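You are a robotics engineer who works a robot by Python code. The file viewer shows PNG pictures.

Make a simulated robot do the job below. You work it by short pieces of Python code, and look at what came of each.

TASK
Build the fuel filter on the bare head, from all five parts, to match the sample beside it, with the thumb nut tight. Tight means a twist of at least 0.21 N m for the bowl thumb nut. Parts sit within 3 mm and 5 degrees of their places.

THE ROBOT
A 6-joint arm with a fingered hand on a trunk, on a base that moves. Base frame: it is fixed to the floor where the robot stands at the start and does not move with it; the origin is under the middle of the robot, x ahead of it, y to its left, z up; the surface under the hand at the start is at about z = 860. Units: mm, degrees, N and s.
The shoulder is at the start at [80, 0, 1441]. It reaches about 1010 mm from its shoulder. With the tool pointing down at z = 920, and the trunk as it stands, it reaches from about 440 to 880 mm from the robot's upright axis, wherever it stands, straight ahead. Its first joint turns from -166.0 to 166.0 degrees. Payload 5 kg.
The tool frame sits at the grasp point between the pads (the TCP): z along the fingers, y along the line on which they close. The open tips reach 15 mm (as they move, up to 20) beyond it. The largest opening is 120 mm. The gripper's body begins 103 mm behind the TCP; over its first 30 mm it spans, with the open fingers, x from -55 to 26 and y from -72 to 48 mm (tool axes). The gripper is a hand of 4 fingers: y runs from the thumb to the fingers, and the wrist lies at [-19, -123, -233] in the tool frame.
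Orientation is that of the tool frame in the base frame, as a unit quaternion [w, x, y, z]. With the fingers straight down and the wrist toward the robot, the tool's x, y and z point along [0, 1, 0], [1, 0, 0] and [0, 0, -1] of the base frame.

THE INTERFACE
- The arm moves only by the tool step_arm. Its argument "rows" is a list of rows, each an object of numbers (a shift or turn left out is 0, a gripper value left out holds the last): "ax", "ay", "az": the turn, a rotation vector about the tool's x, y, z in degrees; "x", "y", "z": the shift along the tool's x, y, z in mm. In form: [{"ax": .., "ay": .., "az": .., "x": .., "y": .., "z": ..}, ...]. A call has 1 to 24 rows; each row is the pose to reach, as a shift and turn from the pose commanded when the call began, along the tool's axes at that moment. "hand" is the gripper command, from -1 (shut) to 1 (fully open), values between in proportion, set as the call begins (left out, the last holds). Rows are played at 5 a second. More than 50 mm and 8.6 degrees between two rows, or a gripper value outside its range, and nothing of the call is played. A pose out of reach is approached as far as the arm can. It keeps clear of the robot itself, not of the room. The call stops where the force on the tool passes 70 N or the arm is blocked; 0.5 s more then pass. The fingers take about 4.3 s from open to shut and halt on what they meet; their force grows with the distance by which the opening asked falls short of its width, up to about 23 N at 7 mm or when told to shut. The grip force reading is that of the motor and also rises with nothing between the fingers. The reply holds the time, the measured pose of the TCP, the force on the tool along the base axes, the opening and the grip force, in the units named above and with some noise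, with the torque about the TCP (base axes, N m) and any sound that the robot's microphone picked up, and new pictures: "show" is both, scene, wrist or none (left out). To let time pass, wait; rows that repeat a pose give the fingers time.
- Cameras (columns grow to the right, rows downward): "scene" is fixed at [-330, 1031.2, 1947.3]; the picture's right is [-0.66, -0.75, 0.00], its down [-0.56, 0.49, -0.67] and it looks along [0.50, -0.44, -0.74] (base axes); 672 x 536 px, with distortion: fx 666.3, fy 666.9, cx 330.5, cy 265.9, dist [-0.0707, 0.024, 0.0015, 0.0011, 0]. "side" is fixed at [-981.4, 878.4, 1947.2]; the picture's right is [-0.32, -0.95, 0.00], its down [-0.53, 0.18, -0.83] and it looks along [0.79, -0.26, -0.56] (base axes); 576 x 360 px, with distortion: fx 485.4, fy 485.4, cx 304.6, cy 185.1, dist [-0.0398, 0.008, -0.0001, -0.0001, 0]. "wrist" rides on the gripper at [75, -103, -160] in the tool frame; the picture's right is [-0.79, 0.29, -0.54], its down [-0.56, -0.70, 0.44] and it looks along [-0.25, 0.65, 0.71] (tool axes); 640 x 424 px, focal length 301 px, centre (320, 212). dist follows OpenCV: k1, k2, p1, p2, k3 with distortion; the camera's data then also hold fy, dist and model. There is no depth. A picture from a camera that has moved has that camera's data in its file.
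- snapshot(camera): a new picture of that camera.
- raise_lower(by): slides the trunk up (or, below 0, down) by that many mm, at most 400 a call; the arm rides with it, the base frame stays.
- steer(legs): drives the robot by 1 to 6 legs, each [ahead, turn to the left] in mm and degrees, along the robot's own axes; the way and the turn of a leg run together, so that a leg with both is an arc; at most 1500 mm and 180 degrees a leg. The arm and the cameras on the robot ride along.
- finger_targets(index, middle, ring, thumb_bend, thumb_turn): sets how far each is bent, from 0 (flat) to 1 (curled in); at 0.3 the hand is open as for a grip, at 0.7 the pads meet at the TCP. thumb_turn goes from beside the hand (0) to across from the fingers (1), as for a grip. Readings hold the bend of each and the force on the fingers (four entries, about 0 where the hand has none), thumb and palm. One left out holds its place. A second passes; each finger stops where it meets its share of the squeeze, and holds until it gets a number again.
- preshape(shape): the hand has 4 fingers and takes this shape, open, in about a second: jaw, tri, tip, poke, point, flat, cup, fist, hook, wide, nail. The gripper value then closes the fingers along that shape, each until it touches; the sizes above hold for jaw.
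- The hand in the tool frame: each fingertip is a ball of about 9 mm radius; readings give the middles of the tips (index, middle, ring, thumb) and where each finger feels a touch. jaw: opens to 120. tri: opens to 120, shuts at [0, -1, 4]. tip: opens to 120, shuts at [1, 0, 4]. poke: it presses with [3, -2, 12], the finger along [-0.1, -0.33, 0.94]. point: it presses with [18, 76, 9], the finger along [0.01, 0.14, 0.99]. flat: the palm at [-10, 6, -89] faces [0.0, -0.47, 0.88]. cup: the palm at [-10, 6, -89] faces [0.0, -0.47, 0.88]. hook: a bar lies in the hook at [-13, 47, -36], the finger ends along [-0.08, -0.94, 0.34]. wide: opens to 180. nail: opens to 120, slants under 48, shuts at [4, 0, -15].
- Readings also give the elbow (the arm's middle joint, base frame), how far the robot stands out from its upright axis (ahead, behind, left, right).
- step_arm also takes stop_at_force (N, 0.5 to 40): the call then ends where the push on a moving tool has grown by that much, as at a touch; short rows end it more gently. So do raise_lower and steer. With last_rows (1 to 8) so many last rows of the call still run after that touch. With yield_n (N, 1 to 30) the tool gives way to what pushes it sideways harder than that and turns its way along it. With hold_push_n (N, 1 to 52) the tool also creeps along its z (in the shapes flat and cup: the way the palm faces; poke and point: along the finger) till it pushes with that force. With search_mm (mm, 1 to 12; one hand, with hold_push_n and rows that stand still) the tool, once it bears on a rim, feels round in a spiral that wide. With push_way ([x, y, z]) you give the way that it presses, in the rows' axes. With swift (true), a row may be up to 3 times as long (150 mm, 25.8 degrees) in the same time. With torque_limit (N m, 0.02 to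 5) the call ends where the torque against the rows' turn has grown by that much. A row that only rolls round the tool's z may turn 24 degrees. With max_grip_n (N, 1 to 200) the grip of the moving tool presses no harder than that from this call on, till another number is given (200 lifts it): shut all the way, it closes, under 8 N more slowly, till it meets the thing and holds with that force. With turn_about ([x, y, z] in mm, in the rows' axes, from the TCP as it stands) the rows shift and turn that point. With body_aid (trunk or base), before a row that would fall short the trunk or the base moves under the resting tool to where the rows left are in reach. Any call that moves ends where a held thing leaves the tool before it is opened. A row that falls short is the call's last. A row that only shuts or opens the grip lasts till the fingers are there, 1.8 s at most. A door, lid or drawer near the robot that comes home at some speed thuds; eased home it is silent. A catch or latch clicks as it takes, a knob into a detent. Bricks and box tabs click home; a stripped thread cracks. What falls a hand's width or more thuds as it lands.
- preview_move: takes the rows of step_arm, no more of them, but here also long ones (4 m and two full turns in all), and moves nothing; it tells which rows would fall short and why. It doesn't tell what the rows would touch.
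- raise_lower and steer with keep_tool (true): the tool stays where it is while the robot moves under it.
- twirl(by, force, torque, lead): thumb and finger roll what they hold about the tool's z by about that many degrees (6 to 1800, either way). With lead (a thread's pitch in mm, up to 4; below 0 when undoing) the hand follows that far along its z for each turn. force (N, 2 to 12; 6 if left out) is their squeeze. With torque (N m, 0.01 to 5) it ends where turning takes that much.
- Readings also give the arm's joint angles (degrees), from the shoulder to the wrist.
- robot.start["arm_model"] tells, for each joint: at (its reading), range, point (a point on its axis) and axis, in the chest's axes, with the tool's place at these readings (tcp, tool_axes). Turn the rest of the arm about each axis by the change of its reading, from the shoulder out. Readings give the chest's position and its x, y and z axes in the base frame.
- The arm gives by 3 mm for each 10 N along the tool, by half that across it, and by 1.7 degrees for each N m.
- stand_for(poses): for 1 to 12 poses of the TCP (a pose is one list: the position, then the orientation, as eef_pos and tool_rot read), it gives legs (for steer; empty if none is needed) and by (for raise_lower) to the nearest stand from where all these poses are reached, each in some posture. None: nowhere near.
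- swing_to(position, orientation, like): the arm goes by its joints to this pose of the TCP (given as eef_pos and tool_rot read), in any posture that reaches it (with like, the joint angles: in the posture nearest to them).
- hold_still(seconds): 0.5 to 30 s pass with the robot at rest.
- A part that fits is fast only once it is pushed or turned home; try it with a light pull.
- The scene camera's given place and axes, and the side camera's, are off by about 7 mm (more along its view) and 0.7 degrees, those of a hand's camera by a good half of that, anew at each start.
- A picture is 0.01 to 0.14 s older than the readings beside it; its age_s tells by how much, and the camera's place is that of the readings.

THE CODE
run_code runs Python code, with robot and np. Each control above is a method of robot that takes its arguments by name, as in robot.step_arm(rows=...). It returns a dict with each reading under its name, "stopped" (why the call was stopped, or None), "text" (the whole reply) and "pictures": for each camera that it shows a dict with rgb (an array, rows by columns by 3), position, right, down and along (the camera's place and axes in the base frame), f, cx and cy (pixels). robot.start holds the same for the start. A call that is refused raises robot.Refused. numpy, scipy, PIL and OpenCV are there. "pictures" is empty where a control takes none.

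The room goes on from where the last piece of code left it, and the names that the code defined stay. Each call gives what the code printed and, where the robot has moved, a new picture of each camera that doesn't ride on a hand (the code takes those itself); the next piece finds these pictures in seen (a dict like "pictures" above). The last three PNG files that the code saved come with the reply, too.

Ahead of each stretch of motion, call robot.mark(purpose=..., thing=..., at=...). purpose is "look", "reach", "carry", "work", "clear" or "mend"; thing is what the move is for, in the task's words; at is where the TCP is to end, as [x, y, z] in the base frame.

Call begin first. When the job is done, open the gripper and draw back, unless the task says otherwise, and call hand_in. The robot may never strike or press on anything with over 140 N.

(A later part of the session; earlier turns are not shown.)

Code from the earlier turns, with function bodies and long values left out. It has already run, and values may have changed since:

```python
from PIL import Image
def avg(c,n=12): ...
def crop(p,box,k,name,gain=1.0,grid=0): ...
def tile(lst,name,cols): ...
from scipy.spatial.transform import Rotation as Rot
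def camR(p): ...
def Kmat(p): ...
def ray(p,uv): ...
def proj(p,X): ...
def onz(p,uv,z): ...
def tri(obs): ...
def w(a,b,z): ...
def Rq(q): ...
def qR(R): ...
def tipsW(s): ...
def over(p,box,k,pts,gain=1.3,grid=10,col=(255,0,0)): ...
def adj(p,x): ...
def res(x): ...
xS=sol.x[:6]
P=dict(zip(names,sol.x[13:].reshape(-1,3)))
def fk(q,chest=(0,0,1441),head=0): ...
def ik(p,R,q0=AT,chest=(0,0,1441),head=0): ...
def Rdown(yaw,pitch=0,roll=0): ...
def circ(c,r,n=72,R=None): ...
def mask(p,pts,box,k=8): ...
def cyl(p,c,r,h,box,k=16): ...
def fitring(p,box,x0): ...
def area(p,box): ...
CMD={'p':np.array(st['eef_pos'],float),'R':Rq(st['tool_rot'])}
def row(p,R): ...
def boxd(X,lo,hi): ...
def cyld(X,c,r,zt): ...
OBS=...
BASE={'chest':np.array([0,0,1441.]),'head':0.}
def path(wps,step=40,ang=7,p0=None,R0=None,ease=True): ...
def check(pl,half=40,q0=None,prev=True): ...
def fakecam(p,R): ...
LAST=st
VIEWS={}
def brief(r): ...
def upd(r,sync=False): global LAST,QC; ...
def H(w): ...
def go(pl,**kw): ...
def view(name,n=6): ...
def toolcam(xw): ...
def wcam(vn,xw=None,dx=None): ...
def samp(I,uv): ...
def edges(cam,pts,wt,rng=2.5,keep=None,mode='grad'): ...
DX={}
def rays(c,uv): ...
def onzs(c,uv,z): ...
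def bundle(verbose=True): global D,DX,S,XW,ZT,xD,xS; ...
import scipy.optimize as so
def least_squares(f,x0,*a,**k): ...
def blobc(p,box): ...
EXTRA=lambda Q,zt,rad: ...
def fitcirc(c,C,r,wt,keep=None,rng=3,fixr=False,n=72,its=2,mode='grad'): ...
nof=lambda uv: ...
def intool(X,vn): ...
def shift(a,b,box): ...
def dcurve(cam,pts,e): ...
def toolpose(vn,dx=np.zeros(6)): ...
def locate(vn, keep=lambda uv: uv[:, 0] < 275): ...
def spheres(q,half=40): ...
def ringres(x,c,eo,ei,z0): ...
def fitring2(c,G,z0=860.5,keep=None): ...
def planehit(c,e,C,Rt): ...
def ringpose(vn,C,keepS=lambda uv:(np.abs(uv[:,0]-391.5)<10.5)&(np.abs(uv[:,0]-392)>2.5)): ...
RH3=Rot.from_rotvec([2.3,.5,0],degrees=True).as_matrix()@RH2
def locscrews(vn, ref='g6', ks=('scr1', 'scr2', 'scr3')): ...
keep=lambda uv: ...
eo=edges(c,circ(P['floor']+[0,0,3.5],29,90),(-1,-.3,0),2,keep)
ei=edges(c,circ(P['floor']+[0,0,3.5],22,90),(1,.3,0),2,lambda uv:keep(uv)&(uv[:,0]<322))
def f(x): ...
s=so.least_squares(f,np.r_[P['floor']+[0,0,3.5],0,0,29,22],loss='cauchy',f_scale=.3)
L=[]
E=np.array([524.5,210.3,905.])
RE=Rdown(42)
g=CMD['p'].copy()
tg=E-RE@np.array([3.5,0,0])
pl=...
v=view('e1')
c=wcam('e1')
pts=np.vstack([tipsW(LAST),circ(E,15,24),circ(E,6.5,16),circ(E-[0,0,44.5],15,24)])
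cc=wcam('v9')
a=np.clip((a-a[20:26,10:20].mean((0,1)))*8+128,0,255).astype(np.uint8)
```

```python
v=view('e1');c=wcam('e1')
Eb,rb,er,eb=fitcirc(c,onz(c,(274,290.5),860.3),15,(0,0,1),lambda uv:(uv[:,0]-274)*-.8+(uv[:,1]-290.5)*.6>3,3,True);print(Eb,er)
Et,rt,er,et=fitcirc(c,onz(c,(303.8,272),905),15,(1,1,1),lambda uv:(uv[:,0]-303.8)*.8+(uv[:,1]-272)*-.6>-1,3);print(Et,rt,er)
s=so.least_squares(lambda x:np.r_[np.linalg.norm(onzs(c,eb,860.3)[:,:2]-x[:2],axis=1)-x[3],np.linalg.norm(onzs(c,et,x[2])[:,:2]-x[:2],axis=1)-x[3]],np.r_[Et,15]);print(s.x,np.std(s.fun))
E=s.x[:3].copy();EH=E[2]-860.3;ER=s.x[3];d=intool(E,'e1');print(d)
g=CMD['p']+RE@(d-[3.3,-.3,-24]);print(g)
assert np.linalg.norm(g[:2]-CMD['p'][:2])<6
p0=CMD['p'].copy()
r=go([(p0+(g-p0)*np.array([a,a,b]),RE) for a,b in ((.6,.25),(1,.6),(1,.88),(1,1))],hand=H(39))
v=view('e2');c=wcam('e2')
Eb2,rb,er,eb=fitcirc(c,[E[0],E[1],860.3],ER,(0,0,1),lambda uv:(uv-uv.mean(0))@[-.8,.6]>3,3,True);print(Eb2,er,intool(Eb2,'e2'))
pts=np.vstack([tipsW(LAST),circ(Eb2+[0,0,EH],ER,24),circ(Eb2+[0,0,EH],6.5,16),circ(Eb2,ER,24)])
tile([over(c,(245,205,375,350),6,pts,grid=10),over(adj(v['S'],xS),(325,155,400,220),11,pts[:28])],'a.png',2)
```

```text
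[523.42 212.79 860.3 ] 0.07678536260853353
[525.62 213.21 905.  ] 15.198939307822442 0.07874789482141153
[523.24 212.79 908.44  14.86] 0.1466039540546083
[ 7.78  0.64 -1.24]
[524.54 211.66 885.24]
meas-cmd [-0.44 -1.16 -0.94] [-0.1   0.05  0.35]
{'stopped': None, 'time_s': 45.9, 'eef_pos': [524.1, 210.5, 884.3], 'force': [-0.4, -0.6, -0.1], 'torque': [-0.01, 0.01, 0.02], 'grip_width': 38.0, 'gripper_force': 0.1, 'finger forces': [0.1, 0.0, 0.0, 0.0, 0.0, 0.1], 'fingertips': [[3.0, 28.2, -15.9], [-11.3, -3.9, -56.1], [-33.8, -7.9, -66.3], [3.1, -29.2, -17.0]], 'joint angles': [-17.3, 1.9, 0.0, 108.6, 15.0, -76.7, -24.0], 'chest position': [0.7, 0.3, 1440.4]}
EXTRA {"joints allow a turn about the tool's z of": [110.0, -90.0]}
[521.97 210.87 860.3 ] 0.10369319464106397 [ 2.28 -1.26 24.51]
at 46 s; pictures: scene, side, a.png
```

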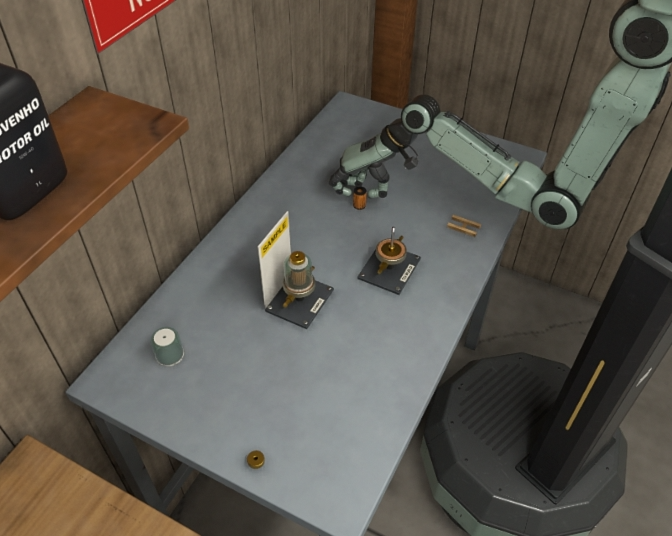

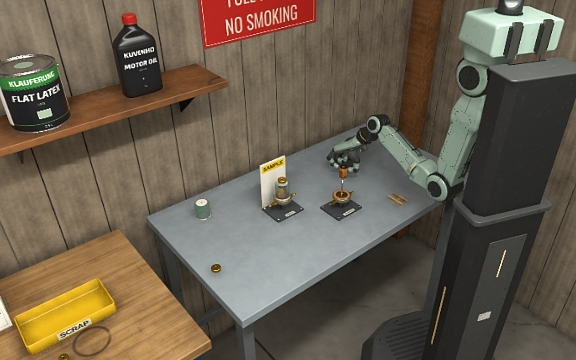

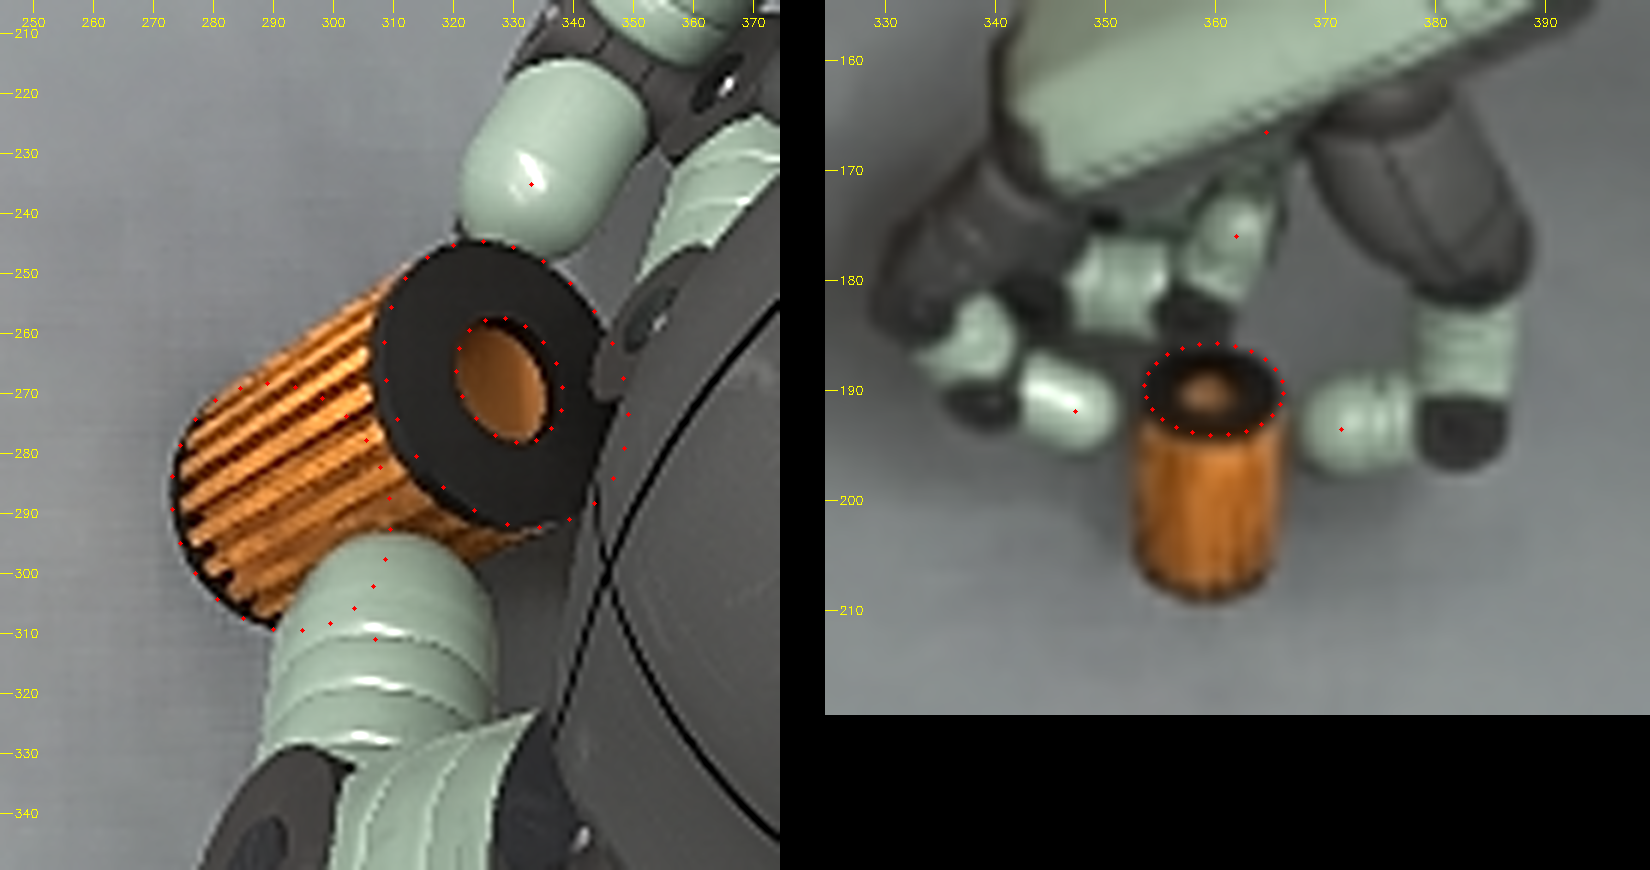

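```python
g=CMD['p']+RE@np.array([-.8,-.4,.7])
r=go([(g,RE)]*3,hand=-1,max_grip_n=7.5)
v=view('e3');c=wcam('e3')
pts=np.vstack([tipsW(LAST),circ(Eb2+[0,0,EH],ER,24),circ(Eb2+[0,0,EH],6.5,16),circ(Eb2,ER,24)])
tile([over(c,(245,205,375,350),6,pts,grid=10),over(adj(v['S'],xS),(325,155,400,220),11,pts[:28])],'a.png',2)
```

```text
meas-cmd [ 1.22 -1.3   0.66] [-0.1   0.05  0.35]
{'stopped': None, 'time_s': 47.0, 'eef_pos': [526.0, 209.5, 885.2], 'force': [-0.3, 0.8, -0.3], 'torque': [0.01, 0.0, -0.01], 'grip_width': 26.9, 'gripper_force': 7.4, 'finger forces': [2.5, 0.0, 0.0, 0.0, 2.5, 0.0], 'fingertips': [[4.2, 21.2, -14.3], [-11.3, -4.3, -59.3], [-33.4, -8.3, -66.9], [3.0, -25.4, -16.7]], 'joint angles': [-17.1, 2.0, 0.0, 108.5, 15.1, -76.7, -24.1], 'chest position': [0.8, 0.4, 1440.4]}
EXTRA {'mean force': [0.22, -0.02, 0.09], 'touch': [[4.4, 14.1, -15.1], None, None, [0.7, -15.7, -15.8]], "joints allow a turn about the tool's z of": [110.0, -90.0]}
at 47 s; pictures: scene, side, a.png
```

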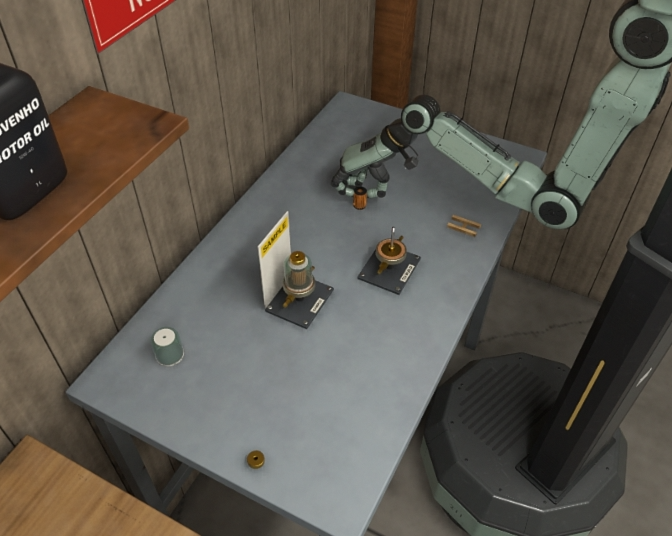

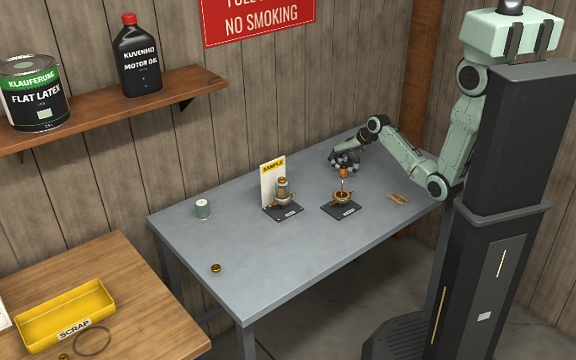

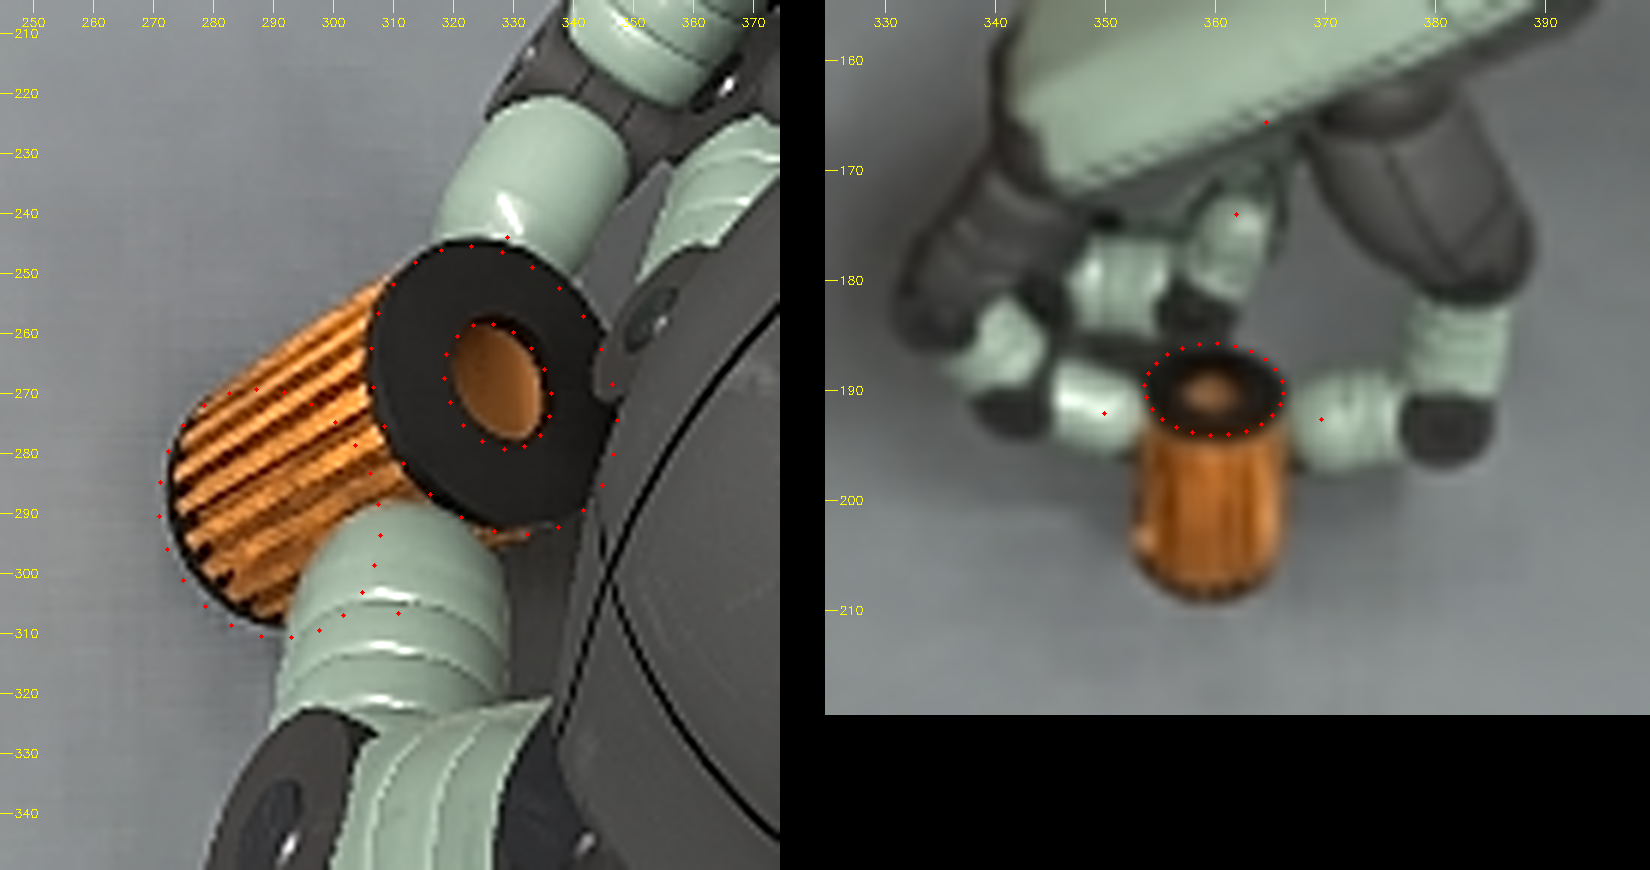

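```python
offe=np.array([2.3,-1.2,24.5]);RH=Rdown(50);p0=CMD['p'].copy()
tg=P['stud']+[1.8,1.3,8]-RH@offe
robot.mark(purpose='carry',thing='filter element',at=[tg[0],tg[1],945])
pl=[(p0+[0,0,z],RE) for z in (2,10)]+path([(p0+[-12,6,55],Rdown(43)),((440,250,1015),Rdown(46)),(tg+[30,-14,12],Rdown(49)),(tg,RH)],p0=p0+[0,0,10],step=30);check(pl,half=25)
r=go(pl,hand=-1,max_grip_n=10)
v=view('e4');DX['e4']=np.zeros(6);c=locscrews('e4','v6');p,Rm=toolpose('e4',DX['e4'])
def elpose(vn,B0):
    c=wcam(vn);Sv=adj(VIEWS[vn]['S'],xS);x=np.r_[B0,0,0];p,Rm=toolpose(vn,DX[vn])
    for it in range(2):
        Rt=Rot.from_rotvec([x[3],x[4],0],degrees=True).as_matrix();T=x[:3]+Rt@[0,0,EH]
        eb=edges(c,circ(x[:3],ER,72,Rt),(0,.3,1),3,lambda uv:((uv-uv.mean(0))@[-.8,.6]>3)&(uv[:,0]<288))
        et=edges(c,circ(T,ER,72,Rt),(1,1,1),3,lambda uv:((uv-uv.mean(0))@[.8,-.6]>-1)&(uv[:,1]<258))
        ef=edges(c,circ(T-[0,0,1.5],ER,72,Rt),(1,0,-.5),3,lambda uv:((uv-uv.mean(0))@[.8,-.6]<-4)&(uv[:,1]<285))
        def f(x):
            Rt=Rot.from_rotvec([x[3],x[4],0],degrees=True).as_matrix()
            return np.r_[planehit(c,eb,x[:3],Rt)(0)-ER,planehit(c,et,x[:3],Rt)(EH)-ER,(planehit(c,ef,x[:3],Rt)(EH-1.5)-ER)*.3,(((x[:3]-p)@Rm)[2]-24.5)*1]/.2
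        s=so.least_squares(f,x,loss='soft_l1');x=s.x
    Rt=Rot.from_rotvec([x[3],x[4],0],degrees=True).as_matrix();T=x[:3]+Rt@[0,0,EH]
    print('bottom-floor',x[:3]-P['floor'],'top-floor',T-P['floor'],'tilt',x[3:],'res',np.median(np.abs(s.fun)),'in tool',intool(x[:3],vn),intool(T,vn))
    pts=np.vstack([circ(x[:3],ER,24,Rt),circ(T,ER,24,Rt),circ(T,6.5,16,Rt),circ(P['floor']+[0,0,3.7],29,36),P['floor'],P['stud']])
    tile([over(c,(215,215,375,365),6,pts,grid=10),over(Sv,(355,185,430,275),10,pts)],'a.png',2)
    return x
x=elpose('e4',p+Rm@offe)
```

```text
rows 14 ikerr 0.0 qmin [ -45.97   -4.39    0.    109.02    2.4  -102.51  -23.67] qmax [-17.17   3.35   0.   141.31  14.98 -76.9   -2.72]
{'stud': (30, 'hand', [331.0, 300.0, 1020.0]), 'element': (-1, 'hand', [522.0, 212.0, 908.0])}
every row is in reach
meas-cmd [-0.15  0.23 -1.07] [ 0.11 -0.04  0.01]
{'stopped': None, 'time_s': 50.2, 'eef_pos': [330.6, 300.3, 1019.2], 'force': [-0.6, 0.7, 0.7], 'torque': [-0.02, 0.01, 0.0], 'grip_width': 22.6, 'gripper_force': 9.7, 'finger forces': [9.6, 0.0, 0.0, 0.0, 9.6, 0.1], 'fingertips': [[4.8, 20.1, -13.8], [-10.4, -3.0, -69.5], [-33.0, -5.7, -78.2], [4.0, -22.9, -17.0]], 'joint angles': [-45.8, -4.4, 0.0, 141.1, 2.7, -99.7, -2.9], 'chest position': [0.6, 0.5, 1440.4]}
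EXTRA {'touch': [[5.6, 14.1, -13.5], None, None, [2.2, -15.0, -16.6]], "joints allow a turn about the tool's z of": [50.0, -50.0]}
scr1 0.964 [-0.64  0.11]; scr2 0.983 [ 0.09 -0.34]; scr3 0.945 [0.54 0.24]; tool-cmd [ 0.76 -0.84 -0.86]
bottom-floor [ 1.7   1.07 76.56] top-floor [  1.66   1.61 124.69] tilt [-0.63 -0.05] res 0.48767943236455835 in tool [ 3.34 -1.33 23.77] [  3.73  -0.84 -24.36]
at 50 s; pictures: scene, side, a.png
```

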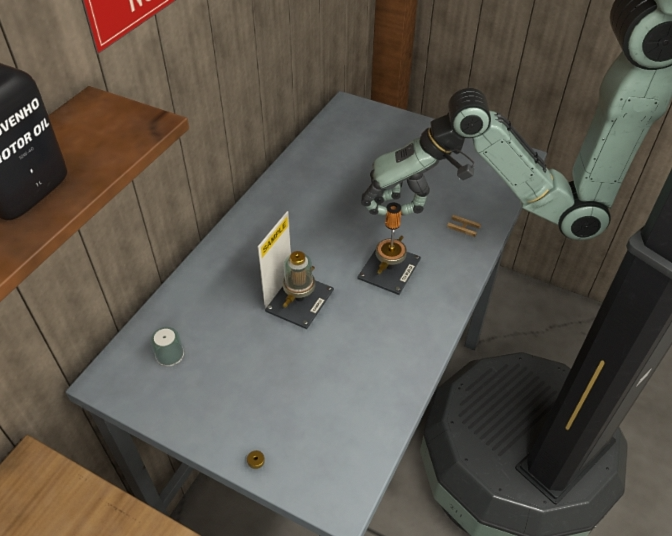

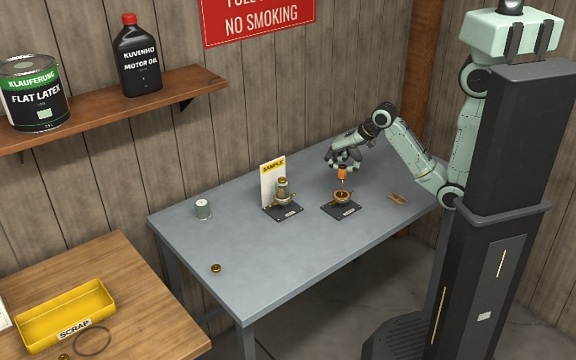

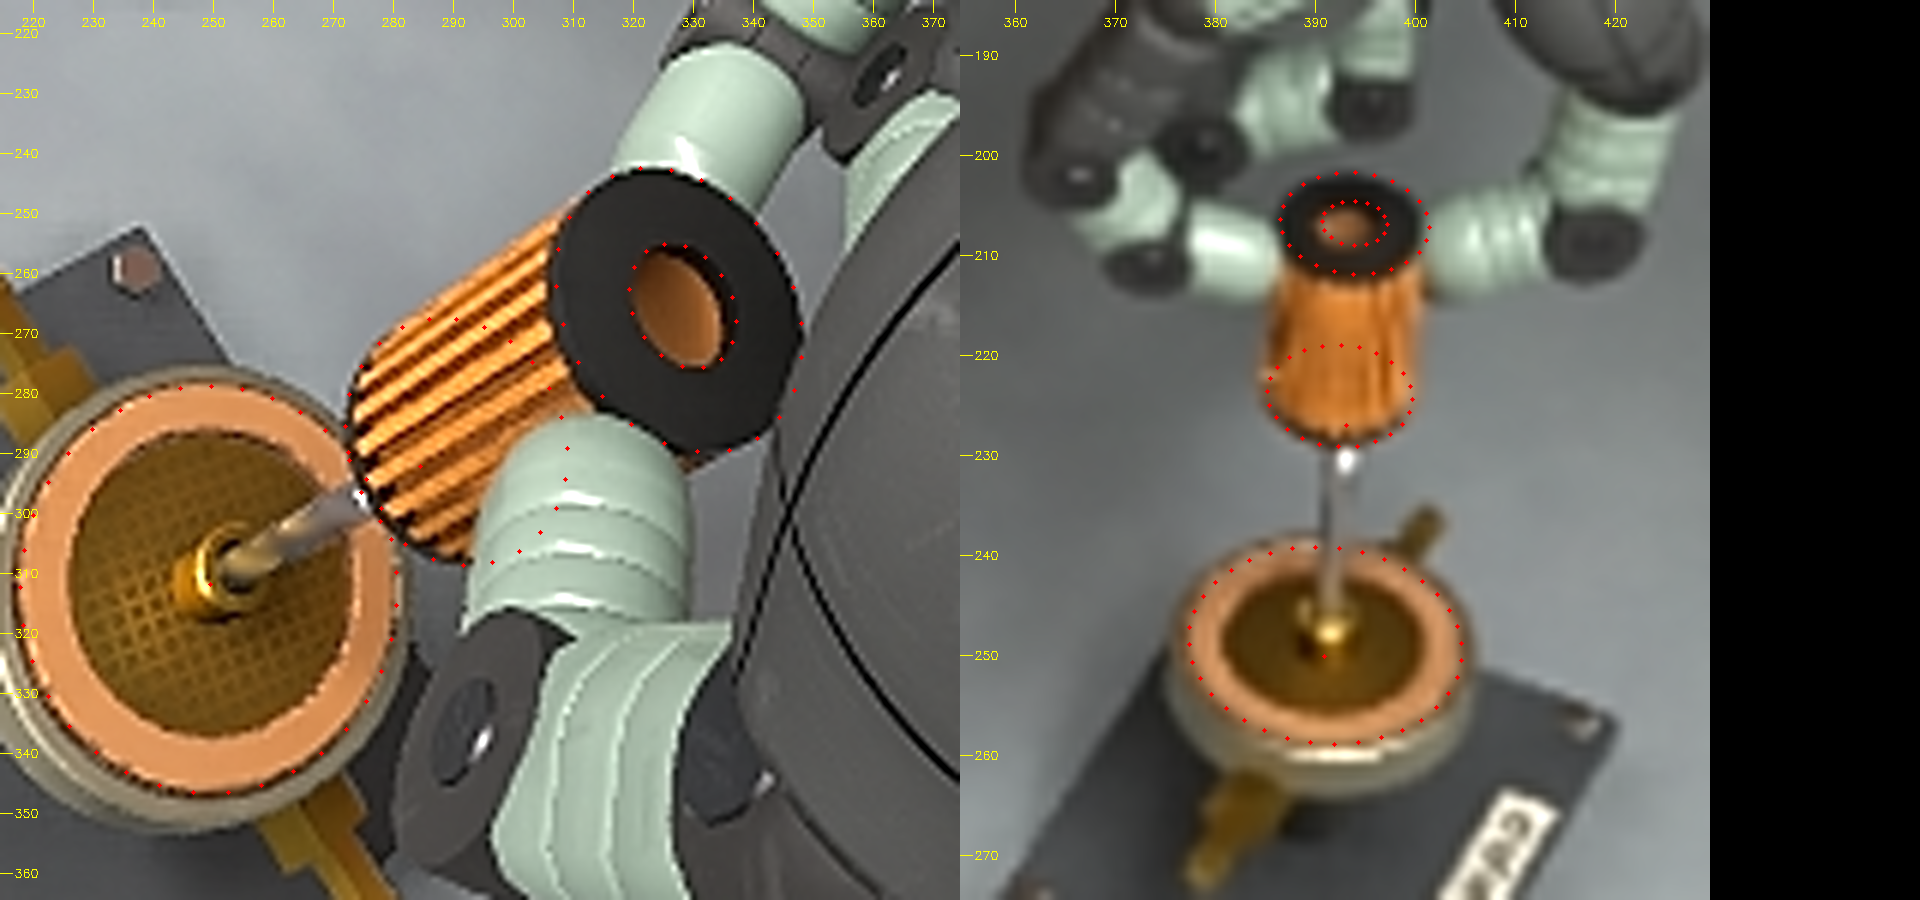

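```python
g=CMD['p']+[-1.2,-.8,0]
r=go([(g+[0,0,-z],RH) for z in (3,7,12,17,22,27,32,37,42,47,52,57,60,61.5)],stop_at_force=3)
if r['stopped']: CMD['p'][2]=r['eef_pos'][2]
v=view('e5');DX['e5']=np.zeros(6);c=locscrews('e5','g8');p,Rm=toolpose('e5',DX['e5'])
x=elpose('e5',p+Rm@[3.34,-1.33,23.8])
Cg,rg,er,e=fitcirc(c,P['floor']+[0,0,3.9],22.07,(1,.3,0),lambda uv:(uv[:,0]<270)|((uv[:,1]>312)&(uv[:,0]<283)),2.5,True);print('gasket',Cg-P['floor'],er)
```

```text
meas-cmd [-0.75 -0.17  0.63] [0.15 0.07 0.01]
{'stopped': None, 'time_s': 53.2, 'eef_pos': [328.8, 299.1, 959.4], 'force': [0.2, 0.3, -0.1], 'torque': [-0.03, 0.01, -0.02], 'grip_width': 22.8, 'gripper_force': 9.9, 'finger forces': [10.3, 0.0, 0.0, 0.1, 10.2, 0.1], 'fingertips': [[5.0, 21.1, -14.2], [-11.4, -3.3, -69.6], [-33.6, -4.8, -77.8], [4.0, -22.9, -17.0]], 'joint angles': [-45.8, -10.5, 0.0, 134.5, 2.8, -87.0, -3.5], 'chest position': [0.7, 0.4, 1440.4]}
EXTRA {'touch': [[5.0, 13.8, -13.8], None, None, [1.9, -14.6, -15.5]], "joints allow a turn about the tool's z of": [70.0, -70.0]}
scr1 0.945 [-0.1   0.01]; scr2 0.981 [0.06 0.06]; tool-cmd [-0.97 -0.72  0.78]
bottom-floor [ 1.12  0.57 16.02] top-floor [-1.06  1.15 64.1 ] tilt [-0.7 -2.6] res 0.4692007179592696 in tool [ 1.61  0.31 24.47] [  3.76  -0.53 -23.61]
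gasket [-0.43 -0.16  3.9 ] 0.07134674906650318
at 53 s; pictures: scene, side, a.png
```

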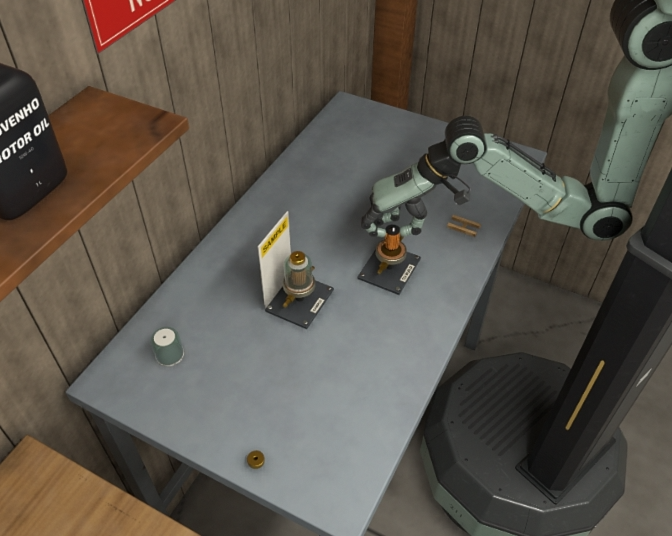

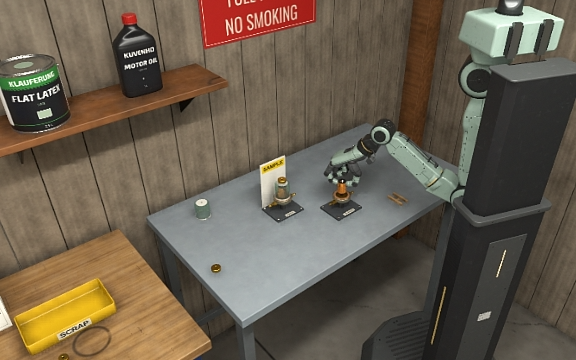

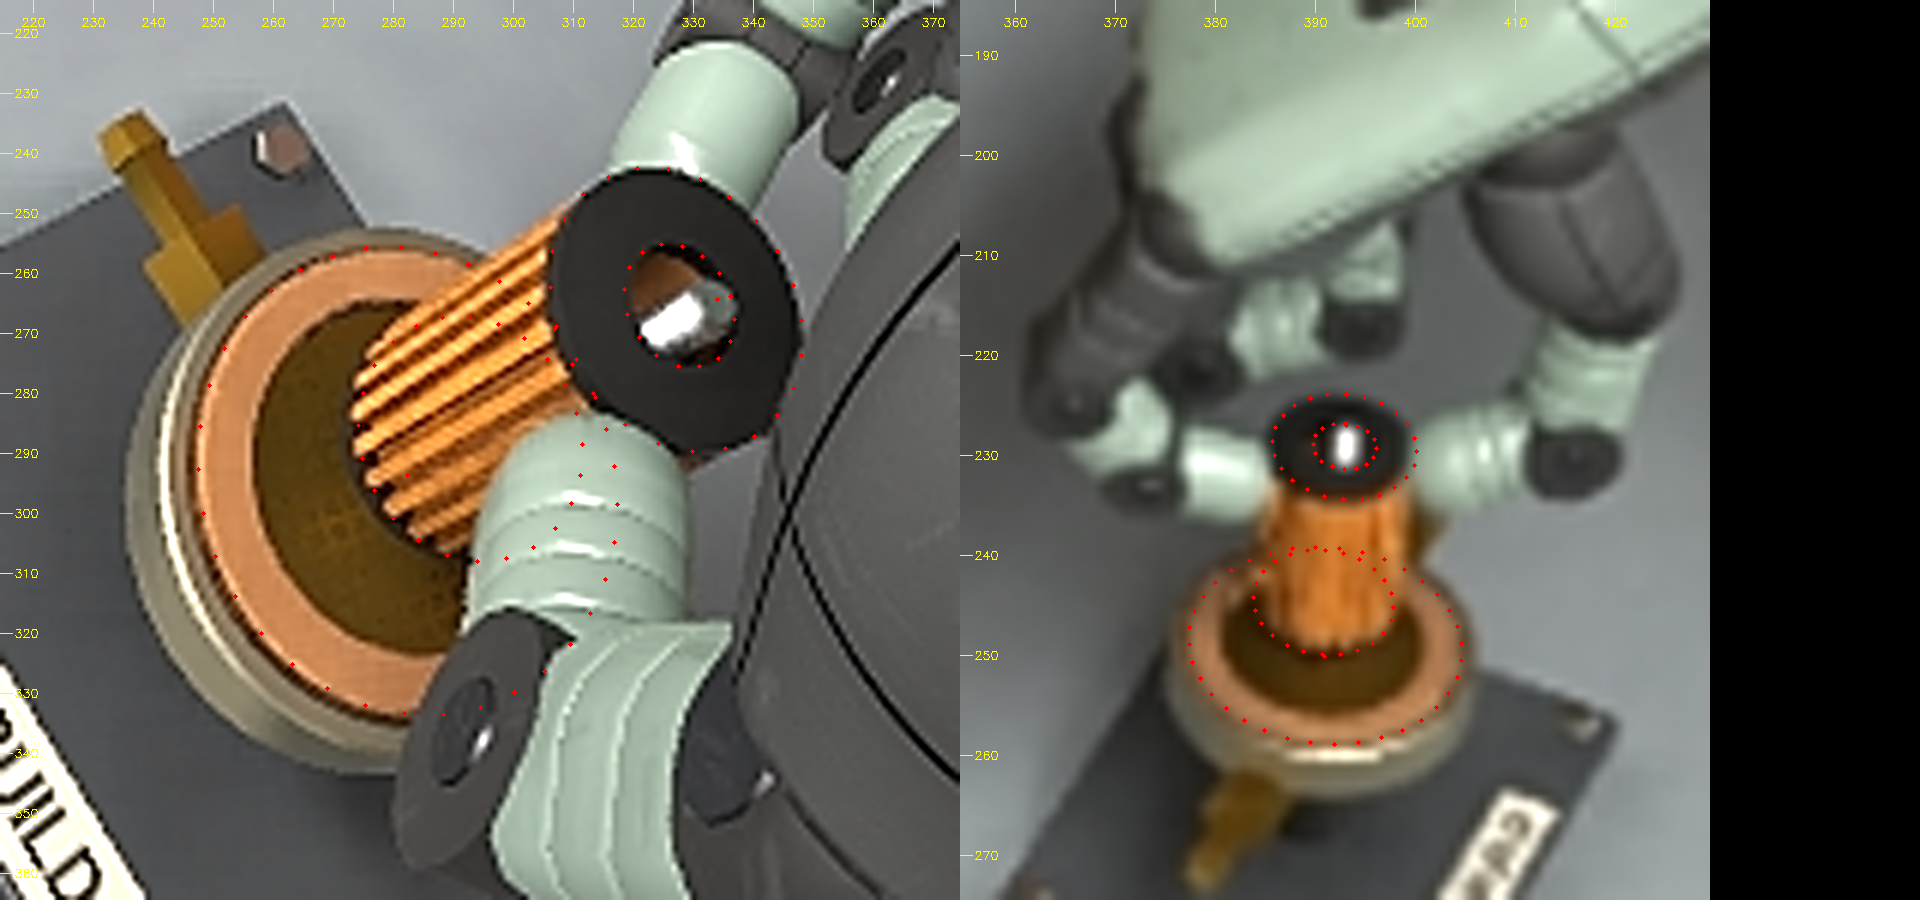

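```python
g=CMD['p']+[.5,-.6,0]
r=go([(g+[0,0,-z],RH) for z in (2,4,5.5,7,9,11,13,14.5,16,17)],stop_at_force=3)
if r['stopped']: CMD['p'][2]=r['eef_pos'][2]
v=view('e6');DX['e6']=np.zeros(6);c=locscrews('e6','g8');p,Rm=toolpose('e6',DX['e6']);print(p+Rm@[3.1,-1,24.3]-P['floor'])
x=elpose('e6',p+Rm@[3.34,-1.33,23.8])
```

```text
meas-cmd [ 0.95 -0.37  3.23] [0.15 0.07 0.01]
{'stopped': "stopped in row 10: the force on the tool changed by as much as was asked; the commanded pose now lies on the row's line, as far along as the tool got", 'time_s': 55.7, 'eef_pos': [331.0, 298.3, 945.0], 'force': [0.2, -0.4, 0.9], 'torque': [0.02, 0.0, 0.01], 'grip_width': 23.1, 'gripper_force': 9.7, 'finger forces': [11.0, 0.0, 0.0, 0.1, 10.7, 0.1], 'fingertips': [[5.8, 20.0, -14.9], [-11.4, -3.3, -69.6], [-33.6, -4.8, -77.8], [4.4, -23.1, -16.9]], 'joint angles': [-45.5, -11.5, 0.0, 133.0, 2.9, -84.5, -3.8], 'chest position': [0.6, 0.2, 1440.3]}
EXTRA {'touch': [[4.9, 14.3, -15.0], None, None, [3.1, -14.6, -16.9]], "joints allow a turn about the tool's z of": [70.0, -70.0], 'stopped in row 10': "the force on the tool changed by as much as was asked; the commanded pose now lies on the row's line, as far along as the tool got"}
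scr1 0.949 [-0.02  0.03]; scr2 0.925 [0.22 0.2 ]; tool-cmd [-1.09 -1.22  0.77]
[-0.49 -0.6   2.4 ]
bottom-floor [ 0.4  -1.15  2.58] top-floor [-1.24  0.63 50.65] tilt [-2.12 -1.95] res 0.8975039633635218 in tool [ 2.07 -0.85 24.12] [  4.56  -0.45 -23.95]
at 56 s; pictures: scene, side, a.png
```

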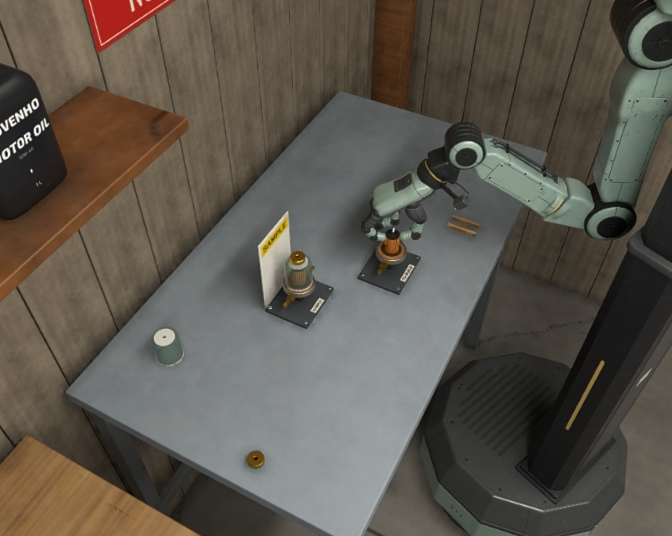

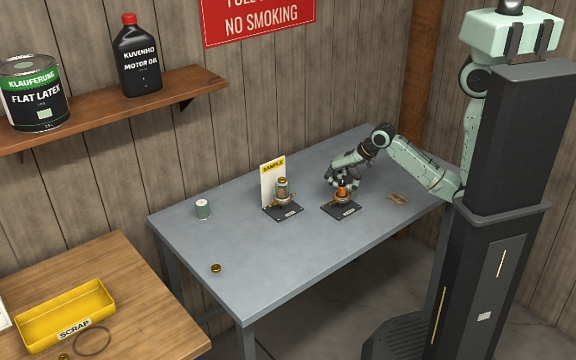

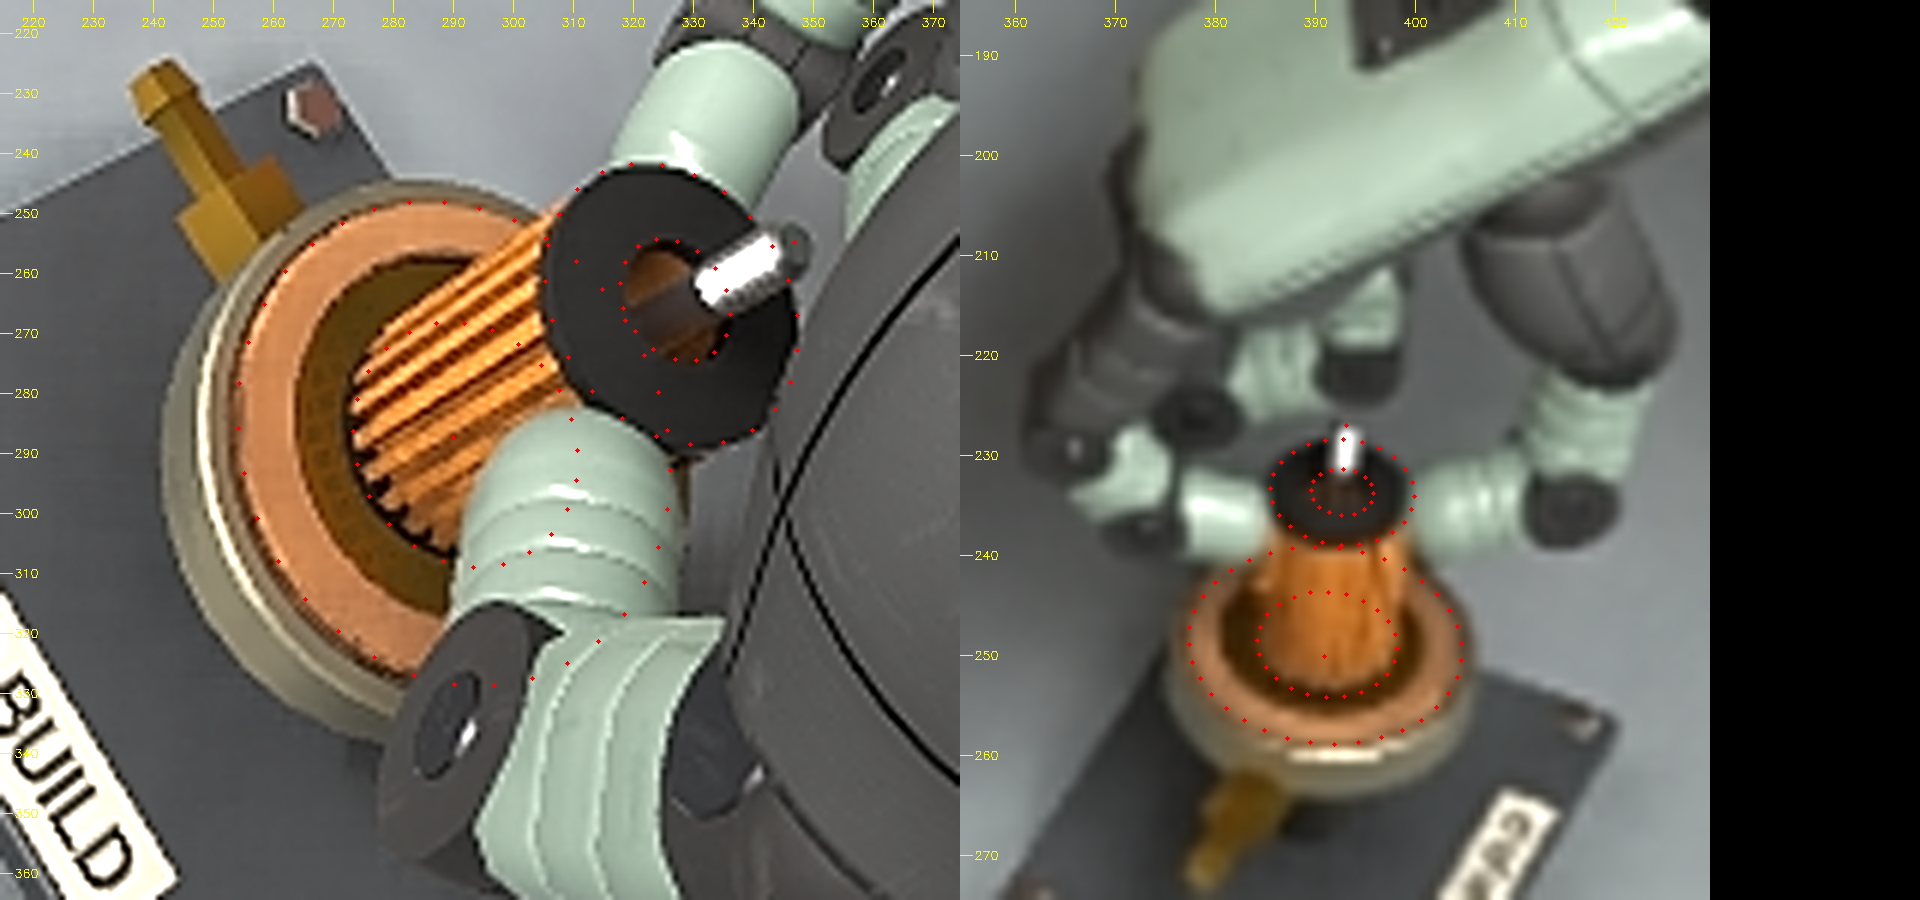

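```python
OBS['element']=lambda X:cyld(X,P['stud'][:2],15,970)
B=np.array([444.5,787.5,917.6]);N=np.array([150,792,875.])
OBS['bowl']=lambda X:cyld(X,B[:2],27,914)
sv=dict(BASE)
for hd,dist in [(100,115),(95,120),(100,135)]:
    ch=np.array([dist*np.cos(np.radians(hd)),dist*np.sin(np.radians(hd)),1441]);print(hd,dist,ch)
    for nm,p,y in [('here',(290,345,1025),50),('bowl',(B[0],B[1],903),52),('headhi',(326,299,1045),25),('headhi',(326,299,1045),35),('headlo',(326,299,965),30),('nut',(150,792,874),70)]:
        q,e=ik(np.array(p,float),Rdown(y),np.array([60,15,0,90,0,-70,0.]),ch,hd);L=spheres(q);X=np.array([l[1] for l in L]);rr=np.array([l[2] for l in L])
        print(' ',nm,y,q,round(e,1),{k:round((f_(X)-rr).min()) for k,f_ in OBS.items() if (f_(X)-rr).min()<120})
Image.fromarray(crop(VIEWS['e6']['D'],(300,130,576,360),4,None,1.8,20)).save('a.png')
```

```text
100 115 [ -19.97  113.25 1441.  ]
  here 50 [  89.89   -4.49    0.    142.29   23.71 -106.35  -26.67] 0.0 {}
  bowl 52 [ 50.65  41.86   0.    50.     1.94 -54.91  -3.24] 0.0 {}
  headhi 25 [  91.7    -2.51    0.    144.83   10.37 -106.24  -10.55] 0.0 {}
  headhi 35 [  95.65   -0.97    0.    143.12   18.84 -108.24  -19.23] 0.0 {}
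  headlo 30 [ 93.78 -10.41   0.   135.62  14.04 -90.6  -19.24] 0.0 {}
  nut 70 [ 28.51  18.25   0.    85.04  -0.99 -66.3    1.58] 0.0 {}
95 120 [ -10.46  119.54 1441.  ]
  here 50 [  85.86   -6.94    0.    144.72   24.25 -106.6   -27.3 ] 0.0 {}
  bowl 52 [ 44.94  38.44   0.    56.34   1.37 -57.81  -2.28] 0.0 {}
  headhi 25 [  87.83   -4.85    0.    147.3    11.07 -106.49  -11.22] 0.0 {}
  headhi 35 [  91.99   -3.2     0.    145.57   19.67 -108.72  -19.97] 0.0 {}
  headlo 30 [ 90.02 -12.96   0.   137.79  14.74 -90.49 -20.32] 0.0 {}
  nut 70 [ 21.96  16.54   0.    87.55  -1.99 -67.14   3.2 ] 0.0 {}
100 135 [ -23.44  132.95 1441.  ]
  here 50 [  94.22   -4.39    0.    142.19   26.12 -107.58  -29.43] 0.0 {}
  bowl 52 [ 52.06  39.17   0.    55.     2.9  -57.28  -4.82] 0.0 {}
  headhi 25 [  96.1    -2.33    0.    144.63   13.08 -106.77  -13.3 ] 0.0 {}
  headhi 35 [  99.82   -0.62    0.    142.72   21.32 -109.07  -21.79] 0.0 {}
  headlo 30 [ 98.07 -10.1    0.   135.35  16.45 -91.56 -22.61] 0.0 {}
  nut 70 [ 29.63  15.73   0.    88.71  -0.25 -67.45   0.38] 0.0 {}
at 56 s; pictures: a.png
```

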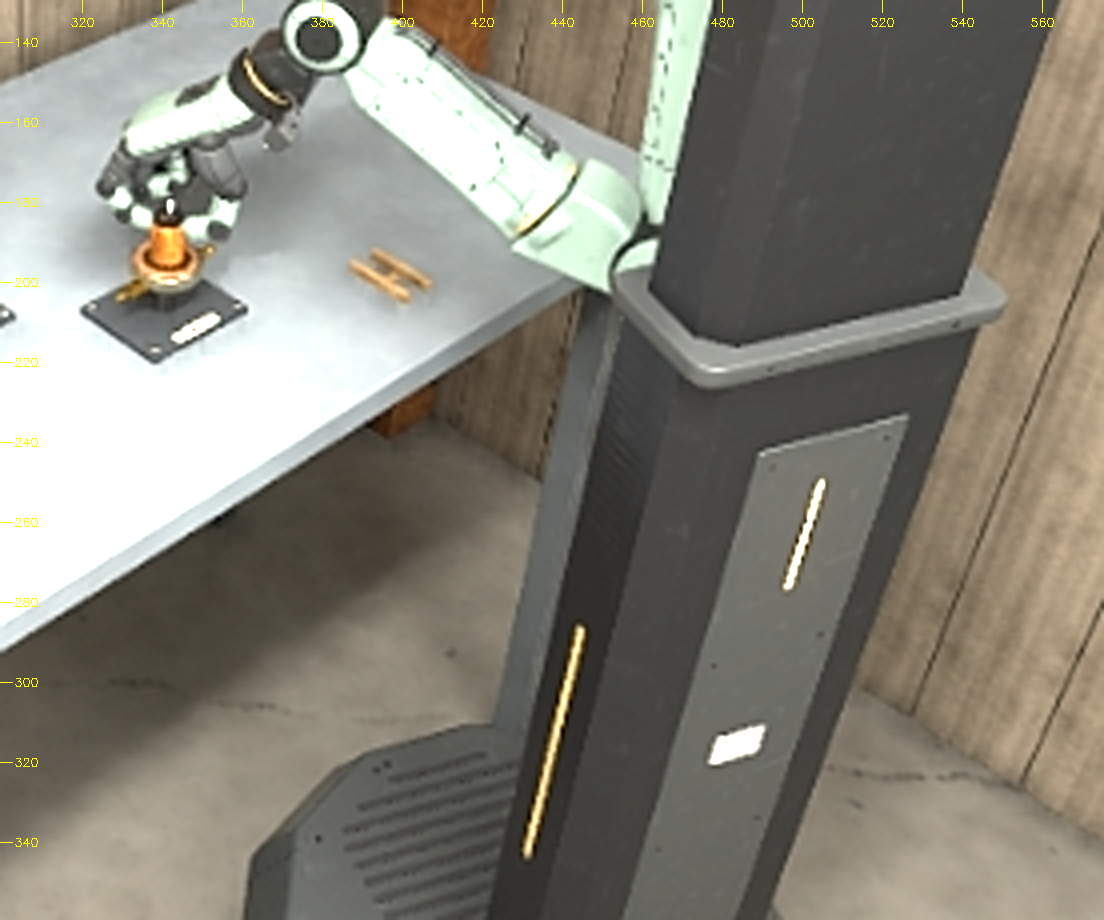

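```python
g=CMD['p'].copy()
robot.mark(purpose='clear',thing='filter element',at=[300,385,1015])
r=go([(g,RH),(g+[0,0,.3],RH),(g+[0,0,.6],RH)],hand=H(42),max_grip_n=200)
assert r['grip_width']>33 and max(r['finger forces'])<.6
pl=path([((g[0],g[1],975),RH),((g[0]-3,g[1]+8,1006),Rdown(48)),((300,385,1015),Rdown(42))],step=32);check(pl[3:],half=45)
r=go(pl,hand=H(75))
v=view('e7')
robot.mark(purpose='reach',thing='glass bowl',at=[B[0],B[1],903])
r=robot.steer(legs=[[0,108],[130,0]],keep_tool=True);upd(r);print(r['text'])
v2=view('b0')
tile([crop(v['S'],(355,205,430,280),10,None),crop(v2['S'],(355,205,430,280),10,None)],'a.png',2)
```

```text
meas-cmd [ 0.95 -0.17 -0.2 ] [0.15 0.07 0.01]
{'stopped': None, 'time_s': 57.4, 'eef_pos': [331.0, 298.5, 945.4], 'force': [-0.6, -0.1, 0.1], 'torque': [0.01, 0.0, -0.02], 'grip_width': 41.9, 'gripper_force': 0.2, 'finger forces': [0.2, 0.0, 0.0, 0.0, 0.0, 0.0], 'fingertips': [[3.5, 30.0, -15.1], [-12.1, -4.7, -55.6], [-32.8, -8.2, -65.8], [3.0, -31.8, -16.1]], 'joint angles': [-45.6, -11.5, 0.0, 133.1, 2.9, -84.6, -3.8], 'chest position': [0.7, 0.4, 1440.4]}
EXTRA {"joints allow a turn about the tool's z of": [70.0, -70.0]}
rows 4 ikerr 0.0 qmin [-63.8   -3.71   0.   133.   -13.17 -99.79   5.41] qmax [-53.15   2.01   0.   138.7   -4.6  -98.21  15.53]
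{'sample': (55, 'hand', [300.0, 385.0, 1015.0]), 'stud': (34, 'hand', [320.0, 326.0, 1012.0]), 'element': (40, 'hand', [320.0, 326.0, 1012.0])}
every row is in reach
meas-cmd [-1.8 -2.9 -1.1] [-0.41 -0.07  0.2 ]
{'stopped': None, 'time_s': 59.2, 'eef_pos': [298.2, 382.1, 1013.9], 'force': [-0.3, -0.4, 1.4], 'torque': [-0.01, 0.02, 0.02], 'grip_width': 72.0, 'gripper_force': 0.0, 'finger forces': [0.0, 0.0, 0.0, 0.0, 0.0, 0.1], 'fingertips': [[0.7, 46.8, 4.7], [-10.5, -4.0, -54.0], [-32.8, -8.2, -65.8], [-0.1, -48.3, 4.4]], 'joint angles': [-63.9, 1.9, 0.0, 133.1, -13.2, -100.0, 15.1], 'chest position': [0.8, 0.8, 1440.4]}
EXTRA {"joints allow a turn about the tool's z of": [40.0, -80.0]}
time_s: 77.2
eef_pos: [296.9, 385.5, 1013.6]
tool_rot: [-0.002, 0.404, 0.915, -0.001]
force: [-0.1, 0.1, 0.6]
torque: [0.01, 0.01, 0.01]
grip_width: 73.5
gripper_force: 0.0
shape: nail
bend: [0.44, 0.93, 0.95, 0.45, 1.0]
finger forces: [0.1, 0.0, 0.1, 0.0, 0.2, 0.0]
fingertips: [[0.7, 46.8, 4.7], [-10.5, -4.0, -54.0], [-32.8, -8.2, -65.8], [-0.1, -48.3, 4.4]]
joint angles: [89.2, -1.9, 0.0, 137.2, 15.3, -100.8, -17.7]
elbow: [-35.8, 208.2, 1030.3]
trunk travel left (down, up): [-720.0, 120.0]
robot x, y, heading: [-34.1, 126.4, 106.1]
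stands out: [296.0, 296.0, 338.0, 457.0]
chest position: [-35.8, 125.7, 1440.7]
chest axes: [[-0.2774, 0.9607, 0.0], [-0.9607, -0.2774, 0.0001], [0.0001, 0.0, 1.0]]
at 77 s; pictures: scene, side, a.png
```

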